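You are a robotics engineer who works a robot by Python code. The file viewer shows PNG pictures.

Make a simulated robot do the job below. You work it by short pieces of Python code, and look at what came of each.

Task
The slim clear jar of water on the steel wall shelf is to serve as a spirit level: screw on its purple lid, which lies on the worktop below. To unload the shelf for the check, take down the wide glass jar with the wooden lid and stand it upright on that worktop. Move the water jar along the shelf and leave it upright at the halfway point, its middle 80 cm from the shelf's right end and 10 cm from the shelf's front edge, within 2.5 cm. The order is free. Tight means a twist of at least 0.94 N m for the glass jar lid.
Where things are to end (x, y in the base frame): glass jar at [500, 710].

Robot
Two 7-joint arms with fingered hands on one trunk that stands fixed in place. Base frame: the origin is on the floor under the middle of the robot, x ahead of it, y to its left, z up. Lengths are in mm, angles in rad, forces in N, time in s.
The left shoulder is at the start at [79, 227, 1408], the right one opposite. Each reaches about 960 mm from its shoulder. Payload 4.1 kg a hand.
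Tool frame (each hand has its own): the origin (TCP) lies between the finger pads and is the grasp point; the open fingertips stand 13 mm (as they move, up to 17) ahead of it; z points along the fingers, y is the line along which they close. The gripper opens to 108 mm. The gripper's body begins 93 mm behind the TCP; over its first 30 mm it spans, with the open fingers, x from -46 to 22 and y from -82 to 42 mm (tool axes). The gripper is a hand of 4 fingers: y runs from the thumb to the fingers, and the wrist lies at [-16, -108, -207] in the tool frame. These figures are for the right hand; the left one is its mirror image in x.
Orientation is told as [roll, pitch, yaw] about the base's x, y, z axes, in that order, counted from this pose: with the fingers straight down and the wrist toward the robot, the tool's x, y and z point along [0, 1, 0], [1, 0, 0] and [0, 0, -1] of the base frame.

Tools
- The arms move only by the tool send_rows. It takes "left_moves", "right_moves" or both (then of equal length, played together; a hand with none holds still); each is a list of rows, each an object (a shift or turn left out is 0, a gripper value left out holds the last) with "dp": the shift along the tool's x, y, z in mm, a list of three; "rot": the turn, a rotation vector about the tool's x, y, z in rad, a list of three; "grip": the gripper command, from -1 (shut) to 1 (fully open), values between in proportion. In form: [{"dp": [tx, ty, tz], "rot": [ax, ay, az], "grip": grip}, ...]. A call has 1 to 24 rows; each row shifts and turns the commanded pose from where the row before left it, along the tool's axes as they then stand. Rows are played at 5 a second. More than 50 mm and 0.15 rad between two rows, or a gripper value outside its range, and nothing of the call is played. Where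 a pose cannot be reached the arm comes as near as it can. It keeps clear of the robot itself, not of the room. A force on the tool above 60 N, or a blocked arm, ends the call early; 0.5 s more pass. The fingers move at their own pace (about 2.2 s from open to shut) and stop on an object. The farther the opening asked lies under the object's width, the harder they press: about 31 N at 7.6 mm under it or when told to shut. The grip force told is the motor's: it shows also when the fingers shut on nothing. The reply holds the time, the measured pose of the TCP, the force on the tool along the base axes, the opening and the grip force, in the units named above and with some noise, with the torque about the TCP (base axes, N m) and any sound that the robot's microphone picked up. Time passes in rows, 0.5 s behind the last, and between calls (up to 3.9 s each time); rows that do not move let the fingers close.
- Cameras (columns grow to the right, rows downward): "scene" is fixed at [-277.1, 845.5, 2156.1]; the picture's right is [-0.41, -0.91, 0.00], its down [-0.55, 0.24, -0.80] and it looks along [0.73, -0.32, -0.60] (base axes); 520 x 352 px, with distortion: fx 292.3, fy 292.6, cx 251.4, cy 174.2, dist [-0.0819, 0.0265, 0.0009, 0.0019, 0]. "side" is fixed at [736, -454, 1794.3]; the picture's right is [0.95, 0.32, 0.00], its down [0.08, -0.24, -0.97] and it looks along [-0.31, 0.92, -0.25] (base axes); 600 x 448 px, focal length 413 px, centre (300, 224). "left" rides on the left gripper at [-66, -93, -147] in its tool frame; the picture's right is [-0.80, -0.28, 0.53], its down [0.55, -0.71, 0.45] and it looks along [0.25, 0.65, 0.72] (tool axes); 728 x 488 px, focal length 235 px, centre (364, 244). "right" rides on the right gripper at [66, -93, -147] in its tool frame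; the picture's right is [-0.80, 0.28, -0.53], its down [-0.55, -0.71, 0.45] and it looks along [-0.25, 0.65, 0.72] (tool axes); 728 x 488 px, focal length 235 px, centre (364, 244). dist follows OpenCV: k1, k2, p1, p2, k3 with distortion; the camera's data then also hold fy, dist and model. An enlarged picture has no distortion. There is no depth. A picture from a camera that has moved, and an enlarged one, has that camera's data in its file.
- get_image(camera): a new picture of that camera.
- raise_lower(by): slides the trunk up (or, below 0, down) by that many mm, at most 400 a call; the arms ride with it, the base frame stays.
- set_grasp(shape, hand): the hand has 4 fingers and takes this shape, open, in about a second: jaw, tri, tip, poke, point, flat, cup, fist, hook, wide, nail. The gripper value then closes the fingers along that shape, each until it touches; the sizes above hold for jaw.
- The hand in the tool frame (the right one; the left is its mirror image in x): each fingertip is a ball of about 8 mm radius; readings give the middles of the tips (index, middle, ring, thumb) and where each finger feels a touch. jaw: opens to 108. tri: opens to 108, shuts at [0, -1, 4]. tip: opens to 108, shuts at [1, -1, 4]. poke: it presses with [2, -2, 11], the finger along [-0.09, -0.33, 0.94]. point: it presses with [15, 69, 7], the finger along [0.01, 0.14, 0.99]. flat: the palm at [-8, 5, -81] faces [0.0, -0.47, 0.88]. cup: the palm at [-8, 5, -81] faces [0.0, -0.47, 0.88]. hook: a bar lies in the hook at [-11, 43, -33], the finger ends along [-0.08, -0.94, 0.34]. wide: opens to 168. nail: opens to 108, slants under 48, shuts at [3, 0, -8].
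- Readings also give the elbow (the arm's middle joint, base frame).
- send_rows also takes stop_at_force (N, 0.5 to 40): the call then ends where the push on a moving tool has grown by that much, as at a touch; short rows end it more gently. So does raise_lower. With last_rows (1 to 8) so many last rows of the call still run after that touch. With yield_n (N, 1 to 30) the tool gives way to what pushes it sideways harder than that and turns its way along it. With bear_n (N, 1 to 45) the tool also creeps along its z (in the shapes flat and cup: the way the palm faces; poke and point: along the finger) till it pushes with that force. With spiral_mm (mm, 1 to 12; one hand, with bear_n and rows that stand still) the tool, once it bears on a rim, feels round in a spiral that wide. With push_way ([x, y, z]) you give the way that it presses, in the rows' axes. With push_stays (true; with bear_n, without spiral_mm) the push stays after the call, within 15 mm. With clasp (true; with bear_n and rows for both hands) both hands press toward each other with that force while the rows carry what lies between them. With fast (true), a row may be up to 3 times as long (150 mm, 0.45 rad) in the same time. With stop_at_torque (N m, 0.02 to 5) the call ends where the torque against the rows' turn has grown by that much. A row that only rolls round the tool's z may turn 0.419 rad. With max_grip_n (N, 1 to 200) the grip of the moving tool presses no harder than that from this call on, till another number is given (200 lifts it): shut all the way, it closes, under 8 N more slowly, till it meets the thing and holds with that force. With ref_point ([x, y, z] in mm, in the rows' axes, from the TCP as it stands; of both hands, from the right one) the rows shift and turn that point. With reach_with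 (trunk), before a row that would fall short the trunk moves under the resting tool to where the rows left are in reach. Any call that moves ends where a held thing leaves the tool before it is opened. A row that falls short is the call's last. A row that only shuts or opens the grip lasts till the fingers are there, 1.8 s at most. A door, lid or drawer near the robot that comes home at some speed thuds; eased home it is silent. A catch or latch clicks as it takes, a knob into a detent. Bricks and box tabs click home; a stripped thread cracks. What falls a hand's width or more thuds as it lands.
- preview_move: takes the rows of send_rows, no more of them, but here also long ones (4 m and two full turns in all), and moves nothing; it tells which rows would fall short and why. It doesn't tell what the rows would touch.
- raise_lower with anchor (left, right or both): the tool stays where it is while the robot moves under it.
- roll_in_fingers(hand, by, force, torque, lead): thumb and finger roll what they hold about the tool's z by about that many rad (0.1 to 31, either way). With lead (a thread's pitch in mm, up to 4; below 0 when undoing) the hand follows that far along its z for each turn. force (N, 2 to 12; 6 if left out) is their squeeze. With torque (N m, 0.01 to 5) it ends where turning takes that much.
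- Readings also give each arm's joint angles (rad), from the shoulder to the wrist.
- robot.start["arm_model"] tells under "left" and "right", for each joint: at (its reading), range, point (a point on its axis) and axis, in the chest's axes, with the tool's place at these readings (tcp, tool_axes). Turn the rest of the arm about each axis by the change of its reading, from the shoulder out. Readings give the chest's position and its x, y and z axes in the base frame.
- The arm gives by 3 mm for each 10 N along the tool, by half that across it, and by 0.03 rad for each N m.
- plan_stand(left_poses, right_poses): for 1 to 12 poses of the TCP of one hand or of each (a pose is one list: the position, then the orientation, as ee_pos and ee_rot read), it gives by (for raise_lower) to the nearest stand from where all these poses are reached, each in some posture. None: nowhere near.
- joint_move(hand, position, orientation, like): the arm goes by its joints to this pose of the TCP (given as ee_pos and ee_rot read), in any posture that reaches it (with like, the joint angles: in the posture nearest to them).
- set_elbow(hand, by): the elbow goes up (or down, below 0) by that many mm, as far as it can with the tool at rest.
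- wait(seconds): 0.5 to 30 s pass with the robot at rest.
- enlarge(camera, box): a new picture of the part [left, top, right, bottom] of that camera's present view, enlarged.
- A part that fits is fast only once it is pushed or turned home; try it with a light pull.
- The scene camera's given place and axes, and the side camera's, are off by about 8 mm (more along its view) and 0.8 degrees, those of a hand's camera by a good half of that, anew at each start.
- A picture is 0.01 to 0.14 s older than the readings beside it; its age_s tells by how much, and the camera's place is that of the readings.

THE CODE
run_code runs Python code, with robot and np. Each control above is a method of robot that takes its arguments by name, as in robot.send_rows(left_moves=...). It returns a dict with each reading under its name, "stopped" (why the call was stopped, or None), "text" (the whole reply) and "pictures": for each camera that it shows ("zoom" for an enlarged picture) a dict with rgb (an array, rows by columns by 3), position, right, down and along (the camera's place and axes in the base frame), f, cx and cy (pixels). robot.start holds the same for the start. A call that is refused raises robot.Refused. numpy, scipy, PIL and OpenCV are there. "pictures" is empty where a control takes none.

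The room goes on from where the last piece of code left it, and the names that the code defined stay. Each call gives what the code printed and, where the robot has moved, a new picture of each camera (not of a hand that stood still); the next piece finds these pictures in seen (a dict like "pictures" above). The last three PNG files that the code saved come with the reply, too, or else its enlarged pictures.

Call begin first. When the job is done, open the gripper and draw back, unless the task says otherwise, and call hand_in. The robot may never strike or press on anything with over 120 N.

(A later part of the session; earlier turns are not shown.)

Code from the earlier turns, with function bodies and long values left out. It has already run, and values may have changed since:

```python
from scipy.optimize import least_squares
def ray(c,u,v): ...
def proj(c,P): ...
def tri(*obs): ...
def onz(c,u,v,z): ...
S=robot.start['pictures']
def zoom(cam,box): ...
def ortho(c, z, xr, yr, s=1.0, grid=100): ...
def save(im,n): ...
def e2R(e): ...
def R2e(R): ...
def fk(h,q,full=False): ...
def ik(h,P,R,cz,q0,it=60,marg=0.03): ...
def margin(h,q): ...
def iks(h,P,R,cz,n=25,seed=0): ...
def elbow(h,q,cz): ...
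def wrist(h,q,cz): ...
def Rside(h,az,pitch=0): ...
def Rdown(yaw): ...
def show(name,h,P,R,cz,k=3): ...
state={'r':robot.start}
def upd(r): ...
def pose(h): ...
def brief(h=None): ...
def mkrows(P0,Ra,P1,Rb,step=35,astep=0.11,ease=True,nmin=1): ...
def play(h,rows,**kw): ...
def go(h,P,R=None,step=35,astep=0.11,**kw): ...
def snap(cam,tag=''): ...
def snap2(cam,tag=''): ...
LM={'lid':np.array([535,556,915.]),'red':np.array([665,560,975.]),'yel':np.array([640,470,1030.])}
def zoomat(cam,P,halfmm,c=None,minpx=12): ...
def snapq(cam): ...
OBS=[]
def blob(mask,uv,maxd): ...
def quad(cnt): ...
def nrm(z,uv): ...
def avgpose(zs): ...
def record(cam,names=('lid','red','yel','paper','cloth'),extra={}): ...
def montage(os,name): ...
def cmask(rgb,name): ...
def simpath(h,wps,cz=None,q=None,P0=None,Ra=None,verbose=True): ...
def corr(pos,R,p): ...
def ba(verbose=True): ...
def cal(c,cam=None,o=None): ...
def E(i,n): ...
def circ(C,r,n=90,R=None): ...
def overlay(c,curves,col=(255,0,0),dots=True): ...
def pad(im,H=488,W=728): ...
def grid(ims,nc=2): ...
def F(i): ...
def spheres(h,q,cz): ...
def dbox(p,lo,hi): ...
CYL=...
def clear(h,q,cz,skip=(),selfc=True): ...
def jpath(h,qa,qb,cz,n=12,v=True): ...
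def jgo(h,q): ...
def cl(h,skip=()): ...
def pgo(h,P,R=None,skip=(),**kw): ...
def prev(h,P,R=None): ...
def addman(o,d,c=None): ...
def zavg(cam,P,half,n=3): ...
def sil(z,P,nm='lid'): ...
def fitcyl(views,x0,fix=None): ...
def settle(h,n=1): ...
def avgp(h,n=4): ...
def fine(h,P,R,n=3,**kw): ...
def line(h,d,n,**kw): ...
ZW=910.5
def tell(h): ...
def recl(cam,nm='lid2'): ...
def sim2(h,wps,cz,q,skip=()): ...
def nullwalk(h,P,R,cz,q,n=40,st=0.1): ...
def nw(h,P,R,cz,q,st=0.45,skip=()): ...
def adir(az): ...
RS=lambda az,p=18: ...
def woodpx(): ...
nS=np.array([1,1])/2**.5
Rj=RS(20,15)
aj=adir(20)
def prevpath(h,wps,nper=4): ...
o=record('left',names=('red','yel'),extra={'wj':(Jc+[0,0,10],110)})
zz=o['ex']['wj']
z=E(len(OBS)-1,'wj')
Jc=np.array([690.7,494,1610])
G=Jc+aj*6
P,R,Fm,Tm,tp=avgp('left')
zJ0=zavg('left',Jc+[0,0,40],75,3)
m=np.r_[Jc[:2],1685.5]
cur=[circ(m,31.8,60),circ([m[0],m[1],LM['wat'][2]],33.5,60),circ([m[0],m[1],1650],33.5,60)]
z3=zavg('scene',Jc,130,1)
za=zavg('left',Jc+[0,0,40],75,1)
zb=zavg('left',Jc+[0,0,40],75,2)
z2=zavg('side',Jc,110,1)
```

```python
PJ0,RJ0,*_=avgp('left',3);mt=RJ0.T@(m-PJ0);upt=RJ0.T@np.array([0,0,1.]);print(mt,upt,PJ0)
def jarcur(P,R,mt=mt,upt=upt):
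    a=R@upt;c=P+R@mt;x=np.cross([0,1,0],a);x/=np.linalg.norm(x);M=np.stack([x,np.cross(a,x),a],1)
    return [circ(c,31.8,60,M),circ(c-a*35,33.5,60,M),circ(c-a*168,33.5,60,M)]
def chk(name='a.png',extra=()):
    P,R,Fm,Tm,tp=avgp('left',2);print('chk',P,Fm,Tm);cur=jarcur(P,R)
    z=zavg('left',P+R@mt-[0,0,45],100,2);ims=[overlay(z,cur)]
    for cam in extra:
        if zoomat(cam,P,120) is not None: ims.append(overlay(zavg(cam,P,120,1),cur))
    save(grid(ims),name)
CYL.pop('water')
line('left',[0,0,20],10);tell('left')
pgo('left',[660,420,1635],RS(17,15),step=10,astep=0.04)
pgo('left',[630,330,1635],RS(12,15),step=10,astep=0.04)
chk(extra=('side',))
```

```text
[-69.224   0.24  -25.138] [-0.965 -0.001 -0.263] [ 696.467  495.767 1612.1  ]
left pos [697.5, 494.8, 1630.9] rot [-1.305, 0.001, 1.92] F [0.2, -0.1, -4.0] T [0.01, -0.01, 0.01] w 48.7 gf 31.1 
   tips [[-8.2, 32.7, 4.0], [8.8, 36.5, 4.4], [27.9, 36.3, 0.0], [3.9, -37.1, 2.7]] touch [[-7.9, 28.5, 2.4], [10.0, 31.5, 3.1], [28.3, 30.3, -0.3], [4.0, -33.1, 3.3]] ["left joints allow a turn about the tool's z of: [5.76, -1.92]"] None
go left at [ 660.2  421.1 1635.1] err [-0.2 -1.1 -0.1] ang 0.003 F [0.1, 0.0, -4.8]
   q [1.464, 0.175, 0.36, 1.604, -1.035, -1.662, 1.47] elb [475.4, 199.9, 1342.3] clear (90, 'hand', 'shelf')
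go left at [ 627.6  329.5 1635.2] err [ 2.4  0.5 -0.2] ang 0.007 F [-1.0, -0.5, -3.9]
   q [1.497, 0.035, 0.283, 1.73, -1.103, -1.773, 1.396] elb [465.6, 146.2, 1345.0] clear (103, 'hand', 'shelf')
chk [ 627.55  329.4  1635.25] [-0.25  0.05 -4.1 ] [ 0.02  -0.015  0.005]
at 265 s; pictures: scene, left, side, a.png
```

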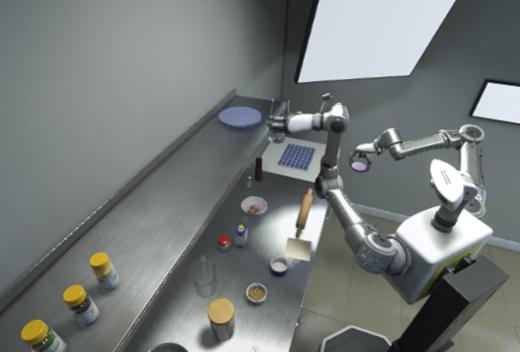

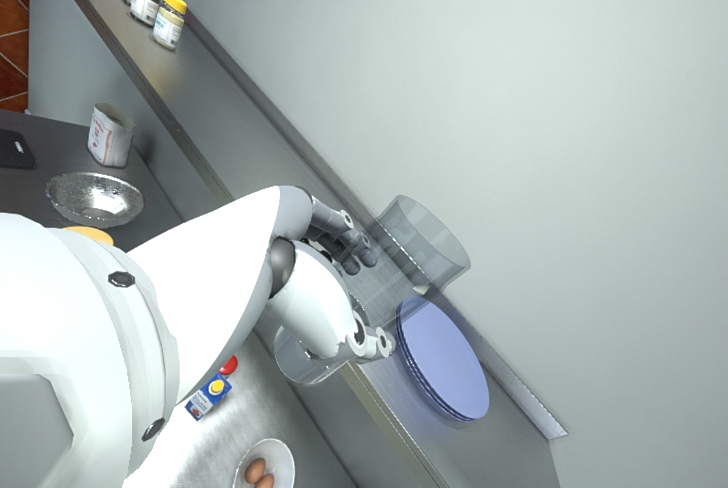

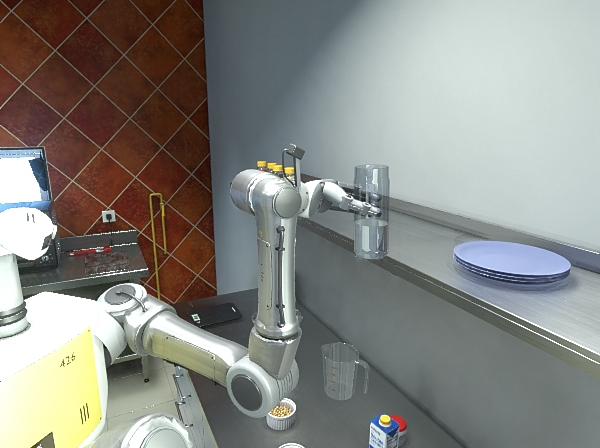

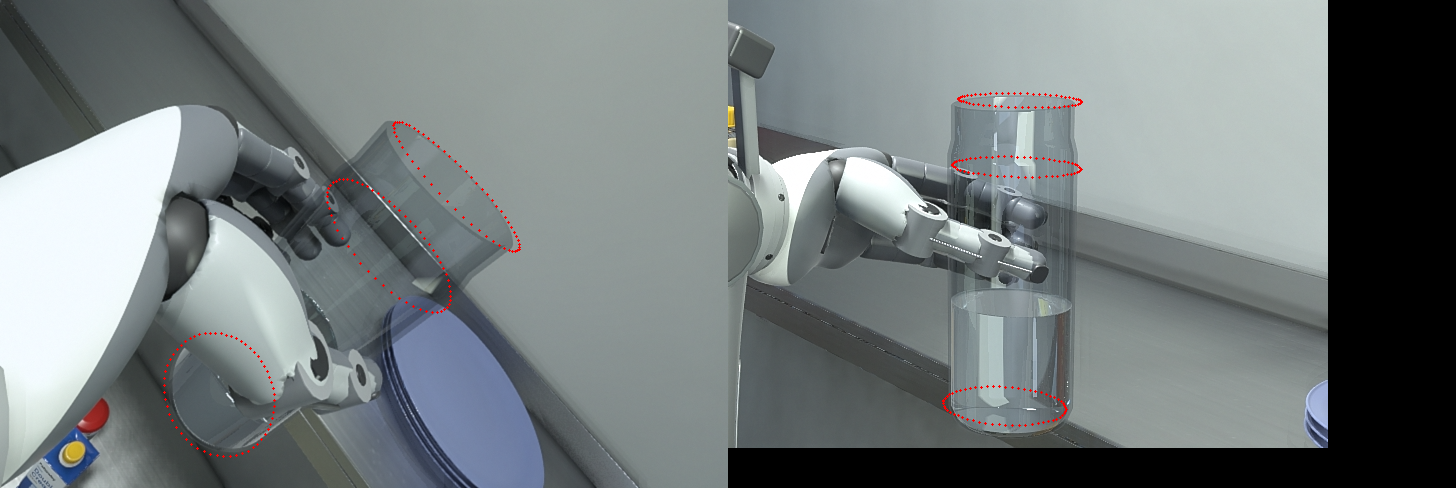

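```python
pgo('left',[680,215,1610],RS(0,14),step=14,astep=0.04)
pgo('left',[680,215,1400],RS(0,14),step=18)
pgo('left',[655,260,1170],RS(0,14),step=18)
chk(extra=('side','scene'));tell('left')
```

```text
go left at [ 682.3  216.2 1609.7] err [-2.3 -1.2  0.3] ang 0.004 F [0.2, -0.1, -4.4]
   q [1.422, -0.017, 0.077, 1.688, -0.915, -1.824, 1.623] elb [457.5, 127.1, 1313.3] clear (100, 'hand', 'shelf')
go left at [ 679.5  214.6 1400.9] err [ 0.5  0.4 -0.9] ang 0.004 F [-0.9, 0.1, -4.2]
   q [0.873, -0.026, -0.194, 1.95, -0.92, -1.73, 1.878] elb [382.4, 176.2, 1123.6] clear (77, 'hand', 'shelf')
go left at [ 657.   261.4 1169.5] err [-2.  -1.4  0.5] ang 0.005 F [-0.6, -0.1, -4.8]
   q [0.335, 0.237, -0.468, 1.965, -0.887, -1.511, 2.433] elb [230.2, 306.3, 1005.3] clear (22, 'elb', 'top')
chk [ 656.9  261.4 1169.5] [-0.4  0.3 -3.9] [ 0.015 -0.03  -0.005]
left pos [656.9, 261.4, 1169.5] rot [-1.329, 0.003, 1.573] F [0.1, 0.8, -4.1] T [-0.02, -0.03, 0.0] w 48.2 gf 31.2 
   tips [[-9.0, 32.3, 4.3], [10.3, 36.1, 3.4], [26.8, 36.4, 0.9], [4.0, -37.9, 2.8]] touch [[-8.3, 27.6, 1.4], [10.5, 30.8, 3.6], [26.3, 31.5, 1.0], [3.8, -32.9, 2.6]] [] None
at 277 s; pictures: scene, left, side, a.png
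```

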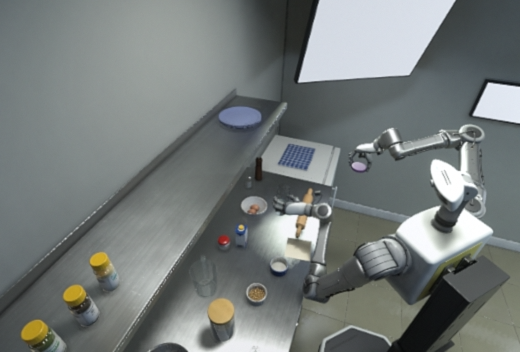

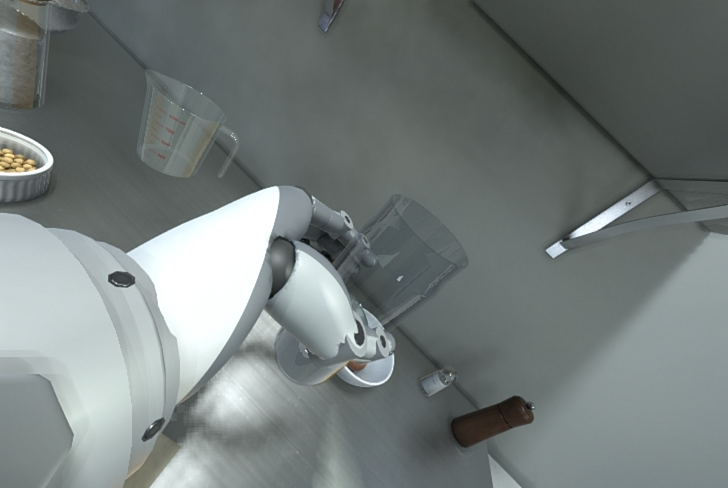

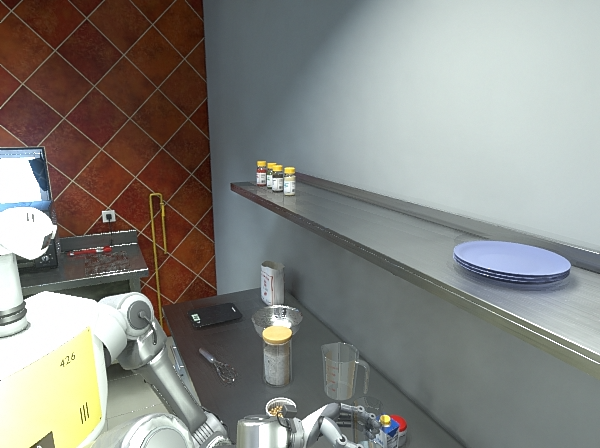

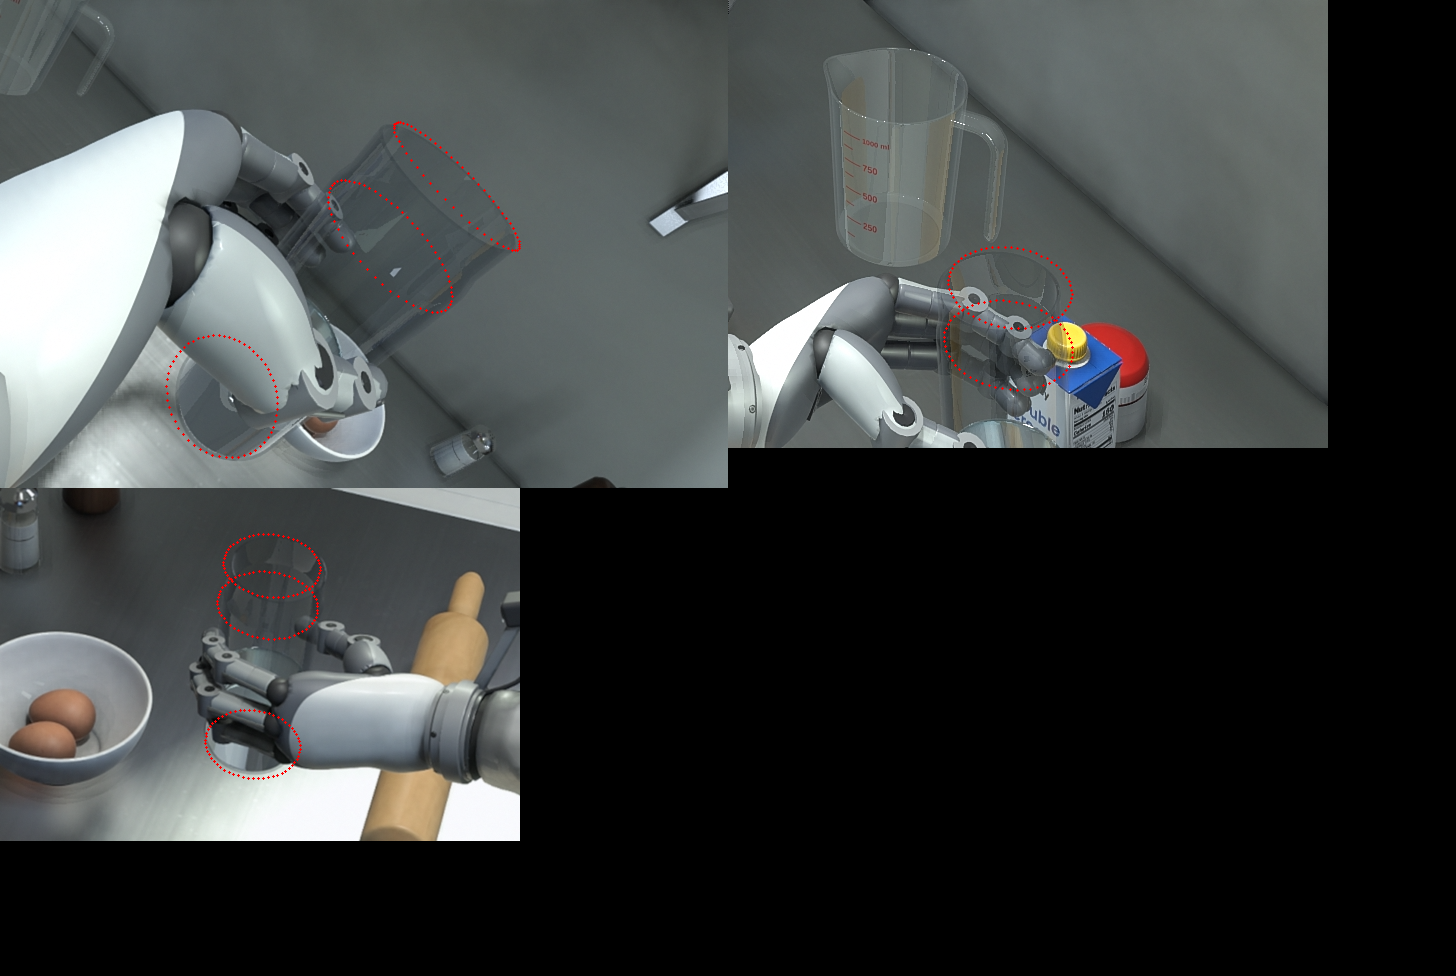

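```python
q=np.array(state['r']['left_joint angles'])
for cz in (1351,1375):
  for az in (0,-8):
    print(cz,az);sim2('left',[([645,275,1090],RS(az,17.5)),([640,280,1013],RS(az,17.5))],cz,q)
print('edge',onz(cal(S['right'],'right'),335,296,ZW)[:2]@nS,onz(cal(S['right'],'right'),0,393,ZW)[:2]@nS,onz(F(19),657,200,ZW)[:2]@nS,onz(F(19),656,440,ZW)[:2]@nS)
z=zavg('scene',[230,306,1005],220,1);save(z['rgb'],'a.png')
```

```text
1351 0
[ 645.  275. 1090.] bad 0 / 3 marg 0.45 [ 0.21  0.26 -0.49  1.88 -0.89 -1.42  2.55] elb [185. 321. 993.] wr [ 443.  167. 1137.] (20, 'elb', 'top')
[ 640.  280. 1013.] bad 0 / 3 marg 0.25 [ 0.13  0.28 -0.52  1.73 -0.97 -1.3   2.75] elb [153. 328. 987.] wr [ 438.  172. 1060.] (22, 'elb', 'top')
1351 -8
[ 645.  275. 1090.] bad 0 / 3 marg 0.49 [ 0.17  0.34 -0.49  1.95 -0.79 -1.3   2.51] elb [169. 350. 996.] wr [ 430.  196. 1137.] (18, 'elb', 'top')
[ 640.  280. 1013.] bad 0 / 3 marg 0.29 [ 0.09  0.34 -0.51  1.79 -0.9  -1.16  2.72] elb [136. 353. 990.] wr [ 425.  201. 1060.] (20, 'elb', 'top')
1375 0
[ 645.  275. 1090.] bad 0 / 4 marg 0.39 [ 0.19  0.27 -0.5   1.84 -0.92 -1.38  2.61] elb [ 175.  322. 1015.] wr [ 443.  167. 1137.] (41, 'elb', 'top')
[ 640.  280. 1013.] bad 0 / 3 marg 0.18 [ 0.12  0.28 -0.53  1.67 -1.   -1.27  2.82] elb [ 148.  328. 1010.] wr [ 438.  172. 1060.] (43, 'elb', 'top')
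1375 -8
[ 645.  275. 1090.] bad 0 / 4 marg 0.42 [ 0.15  0.34 -0.5   1.9  -0.83 -1.26  2.58] elb [ 159.  351. 1019.] wr [ 430.  196. 1137.] (40, 'elb', 'top')
[ 640.  280. 1013.] bad 0 / 3 marg 0.21 [ 0.08  0.34 -0.53  1.72 -0.94 -1.12  2.79] elb [ 132.  353. 1014.] wr [ 425.  201. 1060.] (42, 'elb', 'top')
edge 428.74306704713064 437.7547581344791 431.97200490456686 430.6350236833008
at 277 s; pictures: a.png
```

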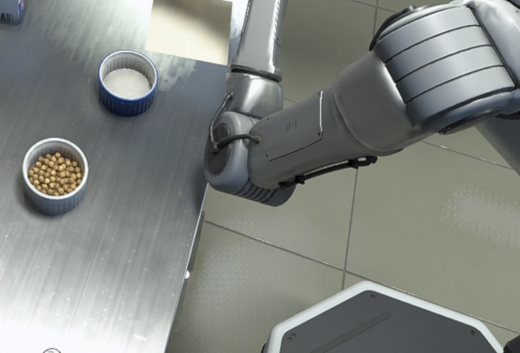

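```python
dW=428.
upd(robot.raise_lower(by=15))
pgo('left',[646,277,1100],RS(-4,17.5),step=14,astep=0.04)
pgo('left',[645,280,1032],RS(-4,17.5),step=10)
r=line('left',[0,0,-24],20,stop_at_force=3.5);tell('left');print(cl('left'))
chk(extra=('scene',))
```

```text
go left at [ 647.5  278.1 1103. ] err [-1.5 -1.1 -3. ] ang 0.005 F [0.3, -0.4, -4.0]
   q [0.187, 0.305, -0.482, 1.923, -0.841, -1.351, 2.527] elb [172.2, 336.5, 1007.5] clear (39, 'elb', 'top')
go left at [ 645.5  279.3 1030.1] err [-0.5  0.7  1.9] ang 0.005 F [0.0, 0.0, -4.5]
   q [0.119, 0.309, -0.511, 1.772, -0.93, -1.23, 2.714] elb [147.0, 338.4, 1003.0] clear (44, 'elb', 'top')
STOPPED stopped in row 18 (left hand): the force on the tool changed by as much as was asked; the commanded pose now lies on the row's line, as far along as the tool got
left pos [646.3, 279.5, 1012.3] rot [-1.263, 0.0, 1.497] F [0.0, 0.4, -3.3] T [-0.03, -0.02, -0.01] w 48.0 gf 31.2 
   tips [[-9.0, 32.3, 4.3], [10.3, 36.1, 3.4], [26.8, 36.4, 0.9], [4.0, -37.9, 2.8]] touch [[-7.7, 26.6, 2.3], [10.3, 30.6, 3.2], [26.7, 31.2, 0.2], [4.1, -32.9, 2.8]] ["left joints allow a turn about the tool's z of: [6.283, -1.571]"] stopped in row 18 (left hand): the force on the tool changed by as much as was asked; the commanded pose now lies on the row's line, as far along as the tool got
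(46, 'elb', 'top')
chk [ 646.3  279.4 1012.4] [-0.4   0.35 -3.3 ] [ 0.015 -0.02  -0.01 ]
at 288 s; pictures: scene, right, left, side, a.png
```

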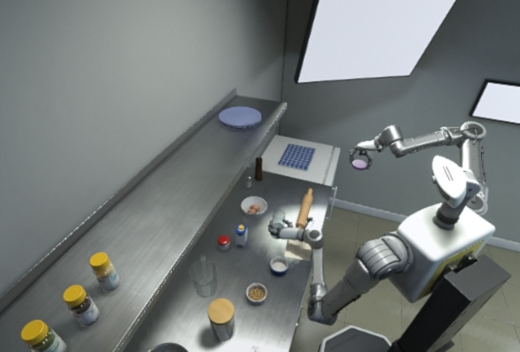

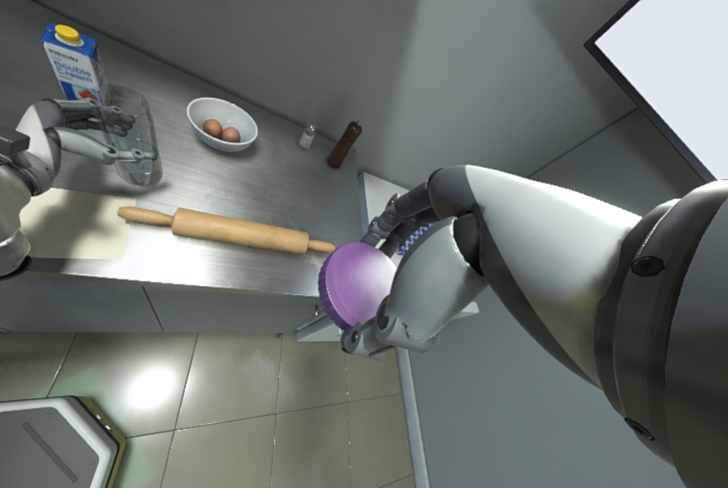

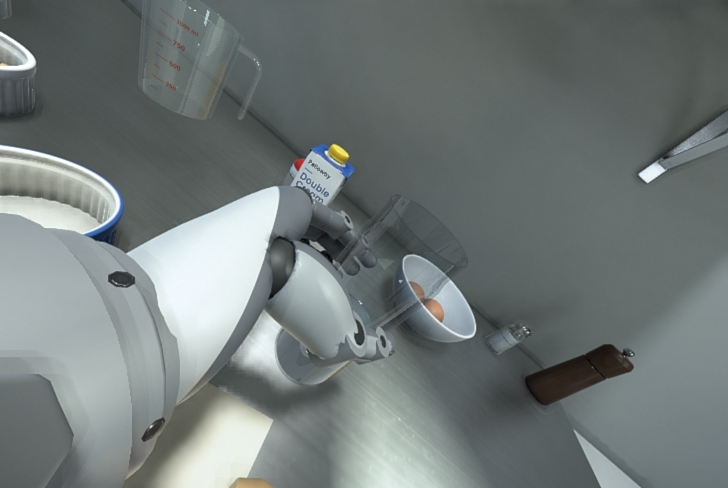

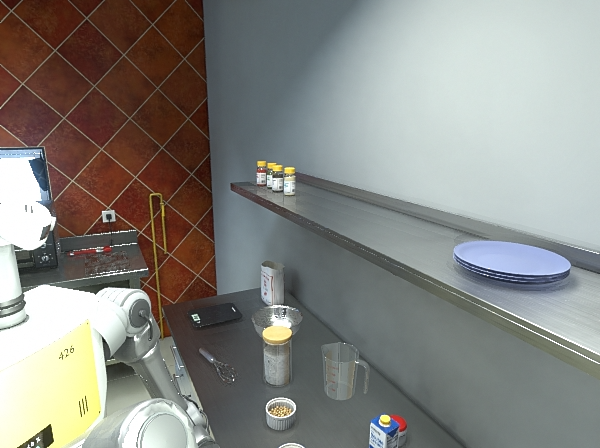

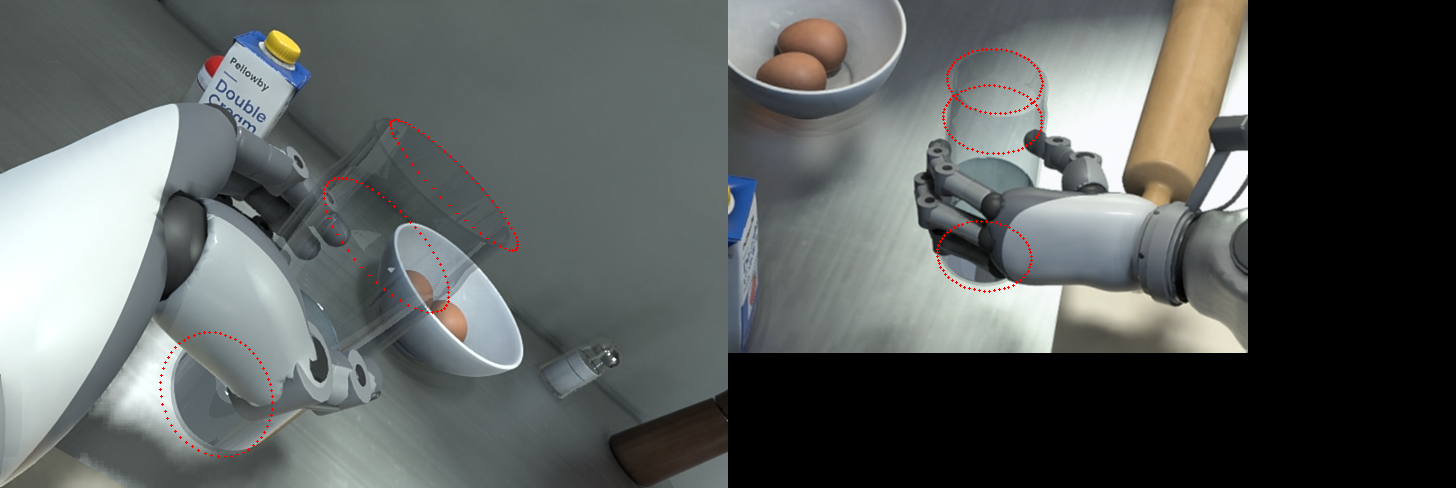

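```python
for i in range(4):
    line('left',[0,0,-0.6],1);Fm,Tm=avgp('left',1)[2:4];print(Fm,Tm,pose('left')[0])
    if Fm[2]>-1: break
upd(robot.send_rows(left_moves=[{'grip':-1},{},{}],max_grip_n=4));tell('left')
for g in (0.2,0.3,0.42,0.55):
    upd(robot.send_rows(left_moves=[{'grip':g},{}]));r=state['r'];print(g,r['left_gripper_width'],r['left_grip_force'],r['left_wrist_force'],r.get('left_touch'))
q=np.array(state['r']['right_joint angles']);cz=state['r']['chest position'][2]
sim2('right',[([700,60,1220],Rdown(45)),([690,190,1180],Rdown(60)),([640,280,1140],Rdown(90)),([640,280,1090],Rdown(90)),([640,280,1090],Rdown(-15))],cz,q)
```

```text
[ 0.4 -0.7 -2.8] [-0.03  0.01  0.04] [ 646.4  279.5 1011.9]
[ 1.   0.4 -0.7] [-0.02 -0.01  0.02] [ 645.3  279.7 1011.4]
left pos [645.2, 279.7, 1011.4] rot [-1.263, 0.0, 1.497] F [0.1, -0.2, -0.7] T [-0.03, -0.02, 0.03] w 56.6 gf 4.6 
   tips [[-9.5, 33.8, 3.4], [7.8, 36.6, 4.7], [26.8, 36.9, -0.5], [4.5, -39.6, 2.2]] touch [[-8.5, 28.0, 2.2], [8.7, 29.9, 3.4], [27.5, 30.1, -0.4], [3.9, -34.0, 3.4]] ["left joints allow a turn about the tool's z of: [6.283, -1.571]"] None
0.2 65.7 0.1 [-0.1, -0.1, -0.9] None
0.3 69.9 0.0 [0.8, 0.8, 0.6] None
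0.42 76.4 0.1 [0.1, 0.0, -0.1] None
0.55 85.0 0.1 [0.1, -0.8, 0.1] None
[ 700.   60. 1220.] bad 0 / 9 marg 0.30 [ 1.69  0.66 -1.53  1.66  1.36 -0.82  0.71] elb [ 459. -321. 1464.] wr [ 635.  -28. 1427.] (212, 'hand', 'shelf')
[ 690.  190. 1180.] bad 0 / 5 marg 0.74 [ 1.68  0.34 -1.49  1.35  1.51 -0.77  0.38] elb [ 474. -205. 1427.] wr [ 650.   88. 1387.] (172, 'wr', 'shelf')
[ 640.  280. 1140.] bad 0 / 6 marg 0.45 [ 1.61  0.05 -1.29  0.97  1.81 -0.93 -0.43] elb [ 456. -106. 1375.] wr [ 656.  172. 1347.] (107, 'hand', 'carton')
[ 640.  280. 1090.] bad 0 / 2 marg 0.41 [ 1.55  0.01 -1.32  0.93  1.79 -0.89 -0.48] elb [ 451. -100. 1346.] wr [ 656.  172. 1297.] (75, 'hand', 'carton')
[ 640.  280. 1090.] bad 0 / 22 marg 0.21 [ 1.69 -0.19 -1.64  0.99  1.11 -1.39  1.9 ] elb [ 415.  -24. 1364.] wr [ 531.  292. 1297.] (76, 'hand', 'carton')
at 296 s; pictures: scene, left, side
```

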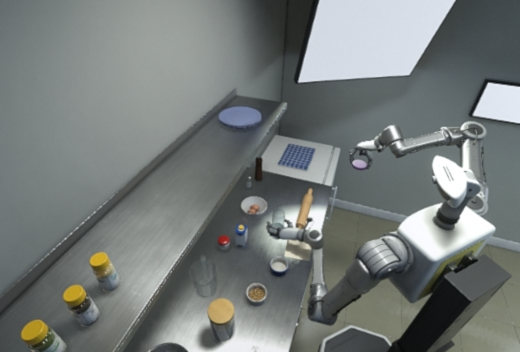

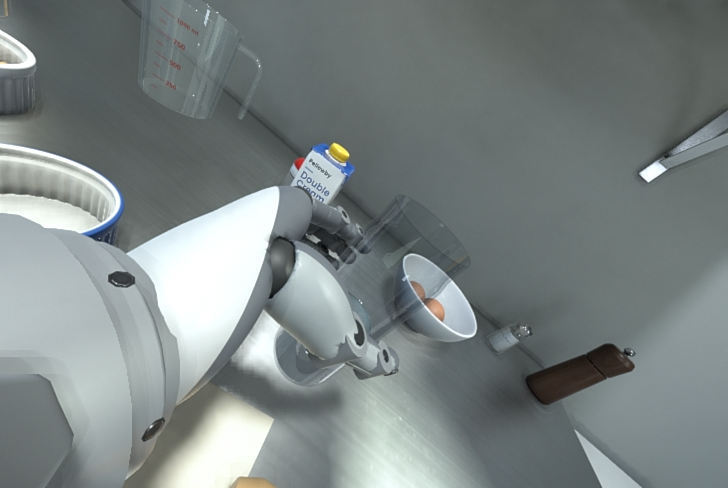

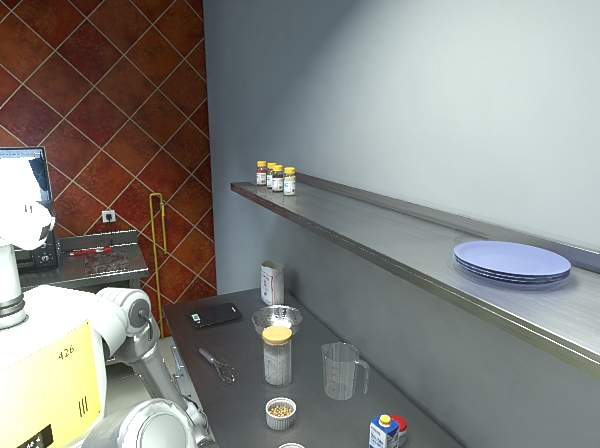

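```python
M0=np.array([639.,280,1085])
MV=[]
MV.append(zavg('left',M0,45,3))
pgo('right',[700,60,1220],Rdown(45))
pgo('right',[690,200,1170],Rdown(60),step=25);MV.append(zavg('right',M0,45,3))
pgo('right',[645,270,1170],Rdown(88),step=20);MV.append(zavg('right',M0,45,3))
MV.append(zavg('scene',M0,45,1))
def enh(im,lo=1,hi=99):
    a,b=np.percentile(im,[lo,hi]);return np.clip((im.astype(float)-a)/(b-a)*255,0,255).astype(np.uint8)
save(grid([overlay(dict(z,rgb=enh(z['rgb'])),[circ(M0,31.8,40)]) for z in MV]),'a.png');tell('right')
```

```text
go right at [ 699.6   61.2 1220.3] err [ 0.4 -1.2 -0.3] ang 0.002 F [0.0, 0.3, -1.0]
   q [1.688, 0.67, -1.518, 1.682, 1.335, -0.831, 0.735] elb [457.4, -320.2, 1466.7] clear (210, 'hand', 'shelf')
go right at [ 690.1  201.4 1169.9] err [-0.1 -1.4  0.1] ang 0.004 F [0.3, -0.1, -0.3]
   q [1.667, 0.319, -1.477, 1.34, 1.477, -0.782, 0.396] elb [474.2, -197.6, 1419.7] clear (170, 'wr', 'shelf')
go right at [ 644.4  269.9 1169.5] err [0.6 0.1 0.5] ang 0.006 F [1.0, 0.7, 0.2]
   q [1.648, 0.12, -1.288, 1.077, 1.794, -0.93, -0.332] elb [458.1, -127.4, 1395.5] clear (127, 'wr', 'shelf')
right pos [644.4, 269.9, 1169.5] rot [-0.004, -0.004, 1.534] F [1.0, 0.7, 0.2] T [0.01, -0.04, -0.01] w 66.6 gf 20.1 
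   tips [[8.7, 40.3, 4.0], [-9.3, 40.1, 4.3], [-27.1, -3.8, -71.3], [-4.3, -44.5, 3.6]] touch [[7.4, 35.0, 3.0], [-7.7, 36.5, 4.5], None, [-2.7, -38.5, 3.4]] ["right joints allow a turn about the tool's z of: [2.094, -0.349]"] None
at 303 s; pictures: scene, right, side, a.png
```

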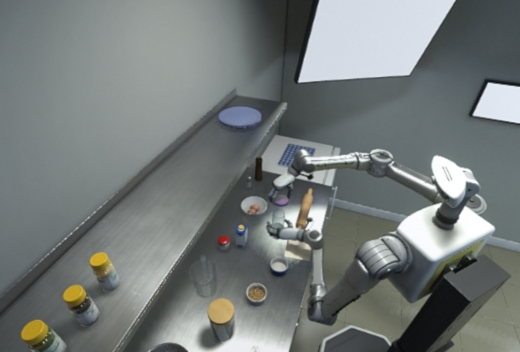

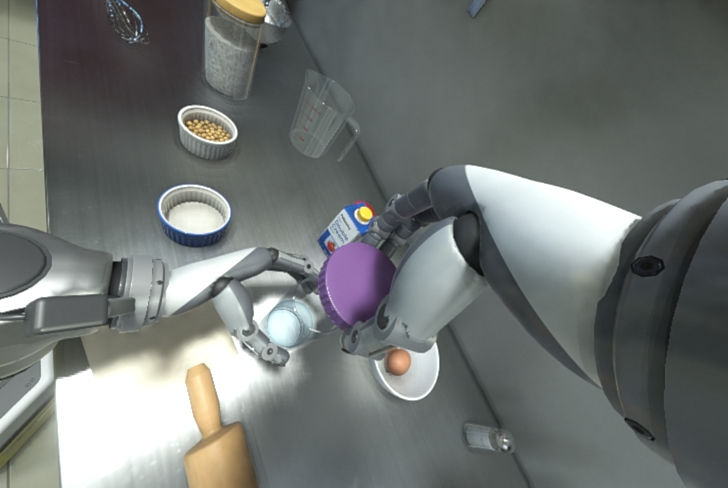

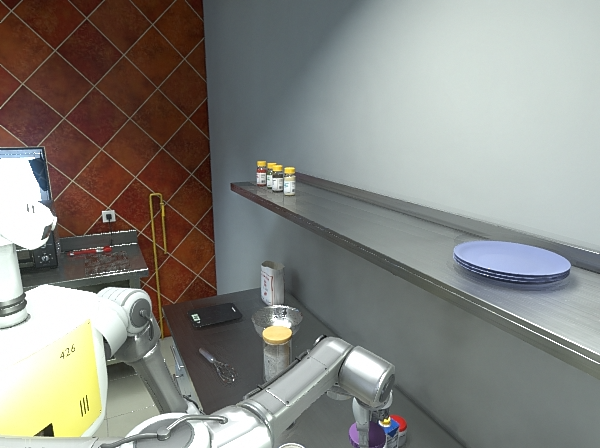

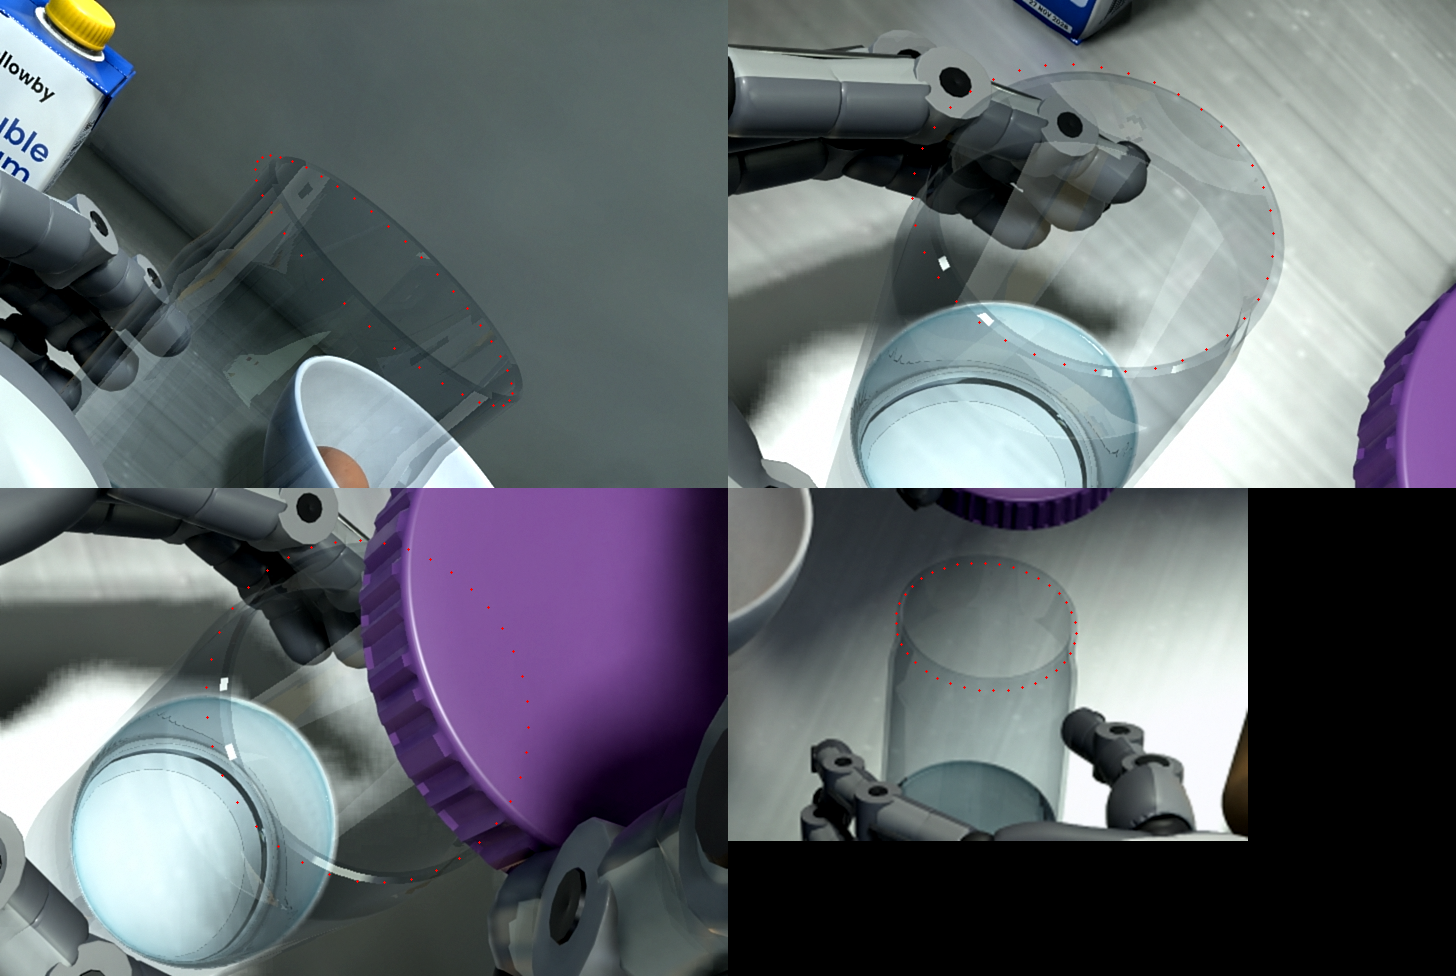

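```python
RP=[[(272,156),(295,158),(340,182),(400,231),(460,290),(505,348),(523,385),(515,402)],
[(352,71),(422,82),(492,123),(542,190),(556,245),(537,305),(472,361),(402,377),(332,367),(257,327),(207,255),(197,205)],
[(218,192),(226,264),(262,337),(315,377),(380,396),(440,384)],
[(259,67),(169,124),(348,132),(257,193)]]
def fitrim(views,ptsl,x0,fix={}):
    def f(x):
        r=[]
        for z,pl in zip(views,ptsl):
            uv=proj(z,circ(x[:3],x[3],720));d=(x[:3]-z['position'])@z['along']
            for p in pl: r.append(np.linalg.norm(uv-p,axis=1).min()*d/z['f'])
        for k,v in fix.items(): r.append((x[k]-v)*10)
        return np.array(r)
    s=least_squares(f,np.array(x0,float),diff_step=None,x_scale=1,method='trf',jac='3-point');return s.x.round(2),np.sqrt(np.mean(s.fun**2)).round(2)
print('all',fitrim(MV,RP,[642,280,1085,31.8]))
for i in range(4): print(i,fitrim(MV[i:i+1],RP[i:i+1],[642,280,1085,31.8],{2:1085}))
print('right only',fitrim(MV[1:3],RP[1:3],[642,280,1085,31.8]))
pgo('right',[642,280,1125],Rdown(88),step=10)
Pr,Rr,*_=avgp('right',3);lt=np.array([-1.,-1.5,6.5]);Lc=Pr+Rr@lt
zr=zavg('right',Lc,50,3);zl=zavg('left',(Lc+M0)/2,60,3);zc=zavg('scene',(Lc+M0)/2,60,1)
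cur=[circ(Lc+[0,0,7.5],36.5,50),circ(Lc-[0,0,7.5],36.5,50),circ([642,280,1085],31.8,40)]
save(grid([overlay(z,cur) for z in (zr,zl,zc)]),'a.png');print(Pr,Lc)
```

```text
all (array([ 640.35,  278.97, 1086.44,   31.44]), np.float64(0.59))
0 (array([ 644.47,  282.37, 1085.  ,   32.83]), np.float64(0.18))
1 (array([ 640.66,  279.05, 1085.  ,   31.75]), np.float64(0.23))
2 (array([ 640.48,  279.59, 1085.  ,   30.97]), np.float64(0.21))
3 (array([ 642.91,  277.77, 1085.  ,   31.69]), np.float64(0.06))
right only (array([ 643.94,  286.21, 1072.4 ,   33.42]), np.float64(0.29))
go right at [ 640.2  279.4 1125.9] err [ 1.8  0.6 -0.9] ang 0.007 F [0.2, -0.2, -0.3]
   q [1.592, 0.068, -1.306, 1.03, 1.756, -0.902, -0.358] elb [460.0, -116.3, 1366.6] clear (102, 'hand', 'carton')
[ 640.2    279.467 1125.9  ] [ 641.137  277.933 1119.399]
at 307 s; pictures: scene, right, side, a.png
```

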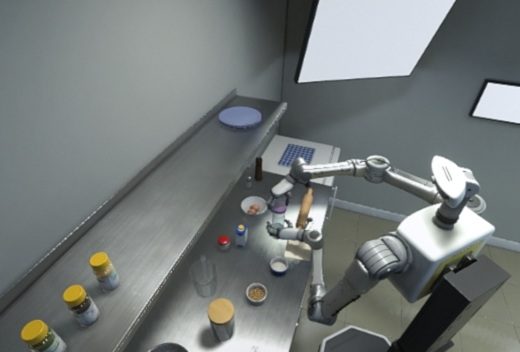

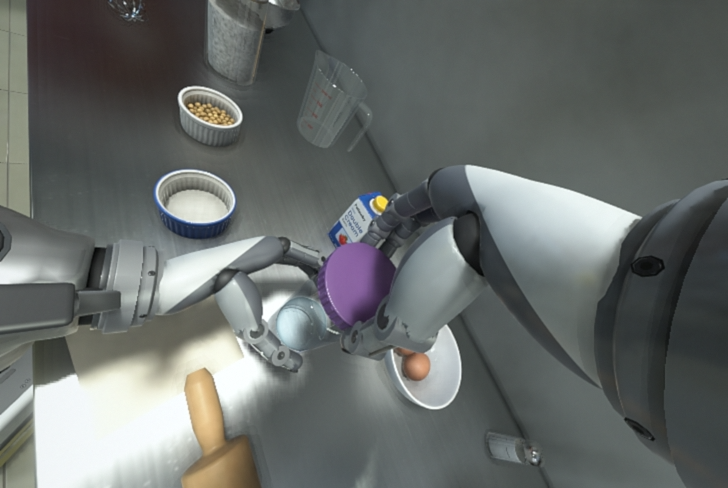

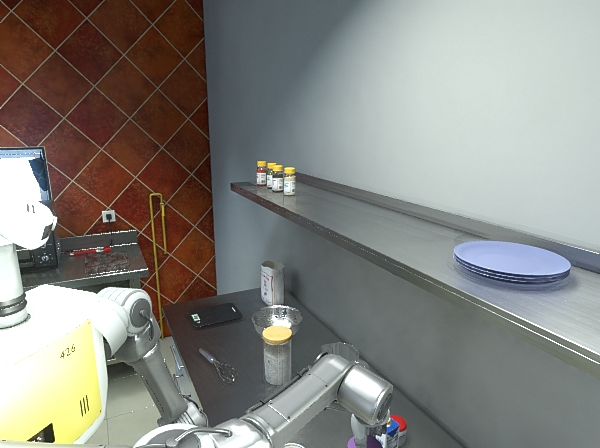

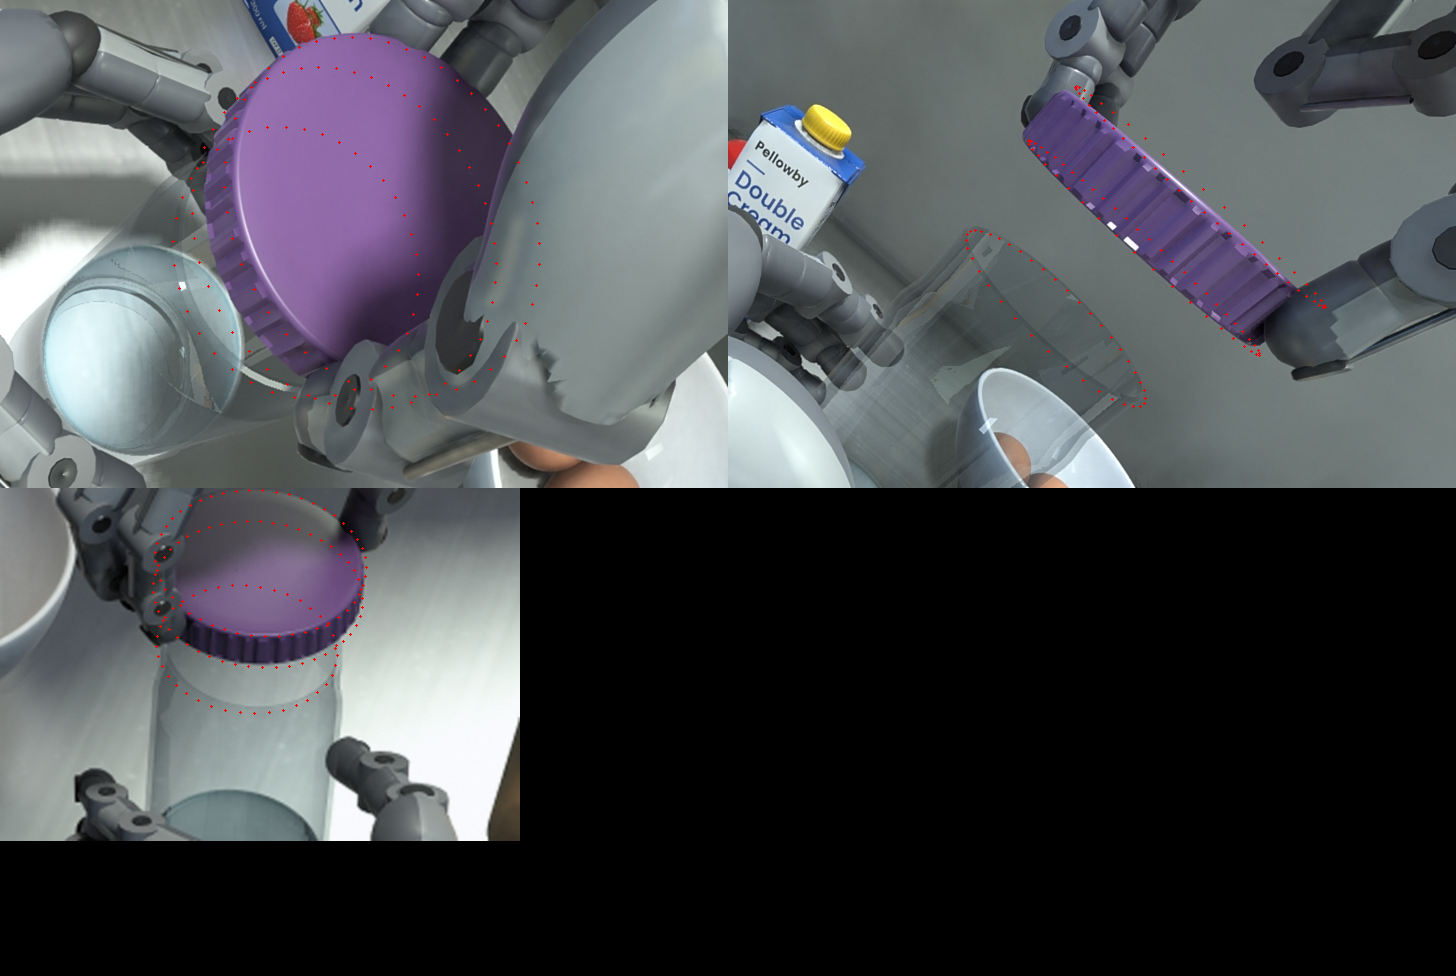

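```python
go('left',[644.5,279.7,1011.5],RS(-4,13),step=5,astep=0.03);print(cl('left'))
upd(robot.send_rows(left_moves=[{'grip':0.38},{}]))
upd(robot.send_rows(left_moves=[{'grip':-1},{},{},{},{}],max_grip_n=6));tell('left')
upd(robot.send_rows(left_moves=[{'grip':-1},{},{}],max_grip_n=12));tell('left')
fine('right',[640.2,281,1106],Rdown(88))
def look(name='a.png',Mc=None,lt_=None,half=48):
    global Pr,Rr,Lc,ZV
    Pr,Rr,Fm,Tm,_=avgp('right',1);Lc=Pr+Rr@(lt if lt_ is None else lt_);Mc=M0 if Mc is None else Mc
    ZV=[zavg('right',Lc-[0,0,8],half,2),zavg('left',Lc-[0,0,12],half,2),zavg('scene',Lc-[0,0,12],half,1)]
    cur=[circ(Lc+[0,0,7.5],36.3,40),circ(Lc-[0,0,7.5],36.3,40),circ(Mc,31.7,30)]
    save(grid([overlay(z,cur) for z in ZV]),name);print('look',Pr,Lc,Fm,Tm)
M0=np.array([641,279.3,1085.]);look()
```

```text
go left at [ 645.5  279.4 1010.5] err [-1.   0.3  1. ] ang 0.008 F [0.6, 0.2, 0.1]
(46, 'hand', 'pinh')
left pos [644.9, 279.2, 1012.0] rot [-1.349, -0.004, 1.506] F [-0.2, 0.7, 0.2] T [-0.01, 0.04, 0.03] w 60.1 gf 6.1 
   tips [[-9.0, 33.5, 4.0], [10.1, 35.7, 3.9], [28.5, 36.0, -0.1], [4.5, -41.1, 3.4]] touch [[-7.7, 28.3, 1.1], [10.4, 29.5, 3.2], [28.2, 29.9, 1.0], [4.1, -35.3, 3.2]] ["left joints allow a turn about the tool's z of: [6.283, -1.571]"] None
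left pos [644.9, 279.1, 1011.9] rot [-1.349, -0.004, 1.506] F [-0.2, -0.1, -0.4] T [-0.01, -0.03, 0.03] w 57.2 gf 12.1 
   tips [[-9.0, 33.5, 4.0], [10.4, 35.3, 4.4], [27.5, 35.5, 0.4], [3.8, -39.1, 3.2]] touch [[-8.6, 28.0, 1.4], [9.6, 30.1, 3.2], [28.3, 29.5, 0.3], [3.8, -34.9, 3.6]] ["left joints allow a turn about the tool's z of: [6.283, -1.571]"] None
fine right [ 641.3  279.7 1106.4] err [-1.1  1.3 -0.4] rot err [0.007 0.004 0.006] F [-0.4 -0.1 -0.8] T [-0.01  0.01  0.  ]
look [ 641.3  279.7 1106.4] [ 642.262  278.114 1099.915] [ 0.2  0.1 -0.1] [ 0.02 -0.03 -0.04]
at 319 s; pictures: scene, right, left, side, a.png
```

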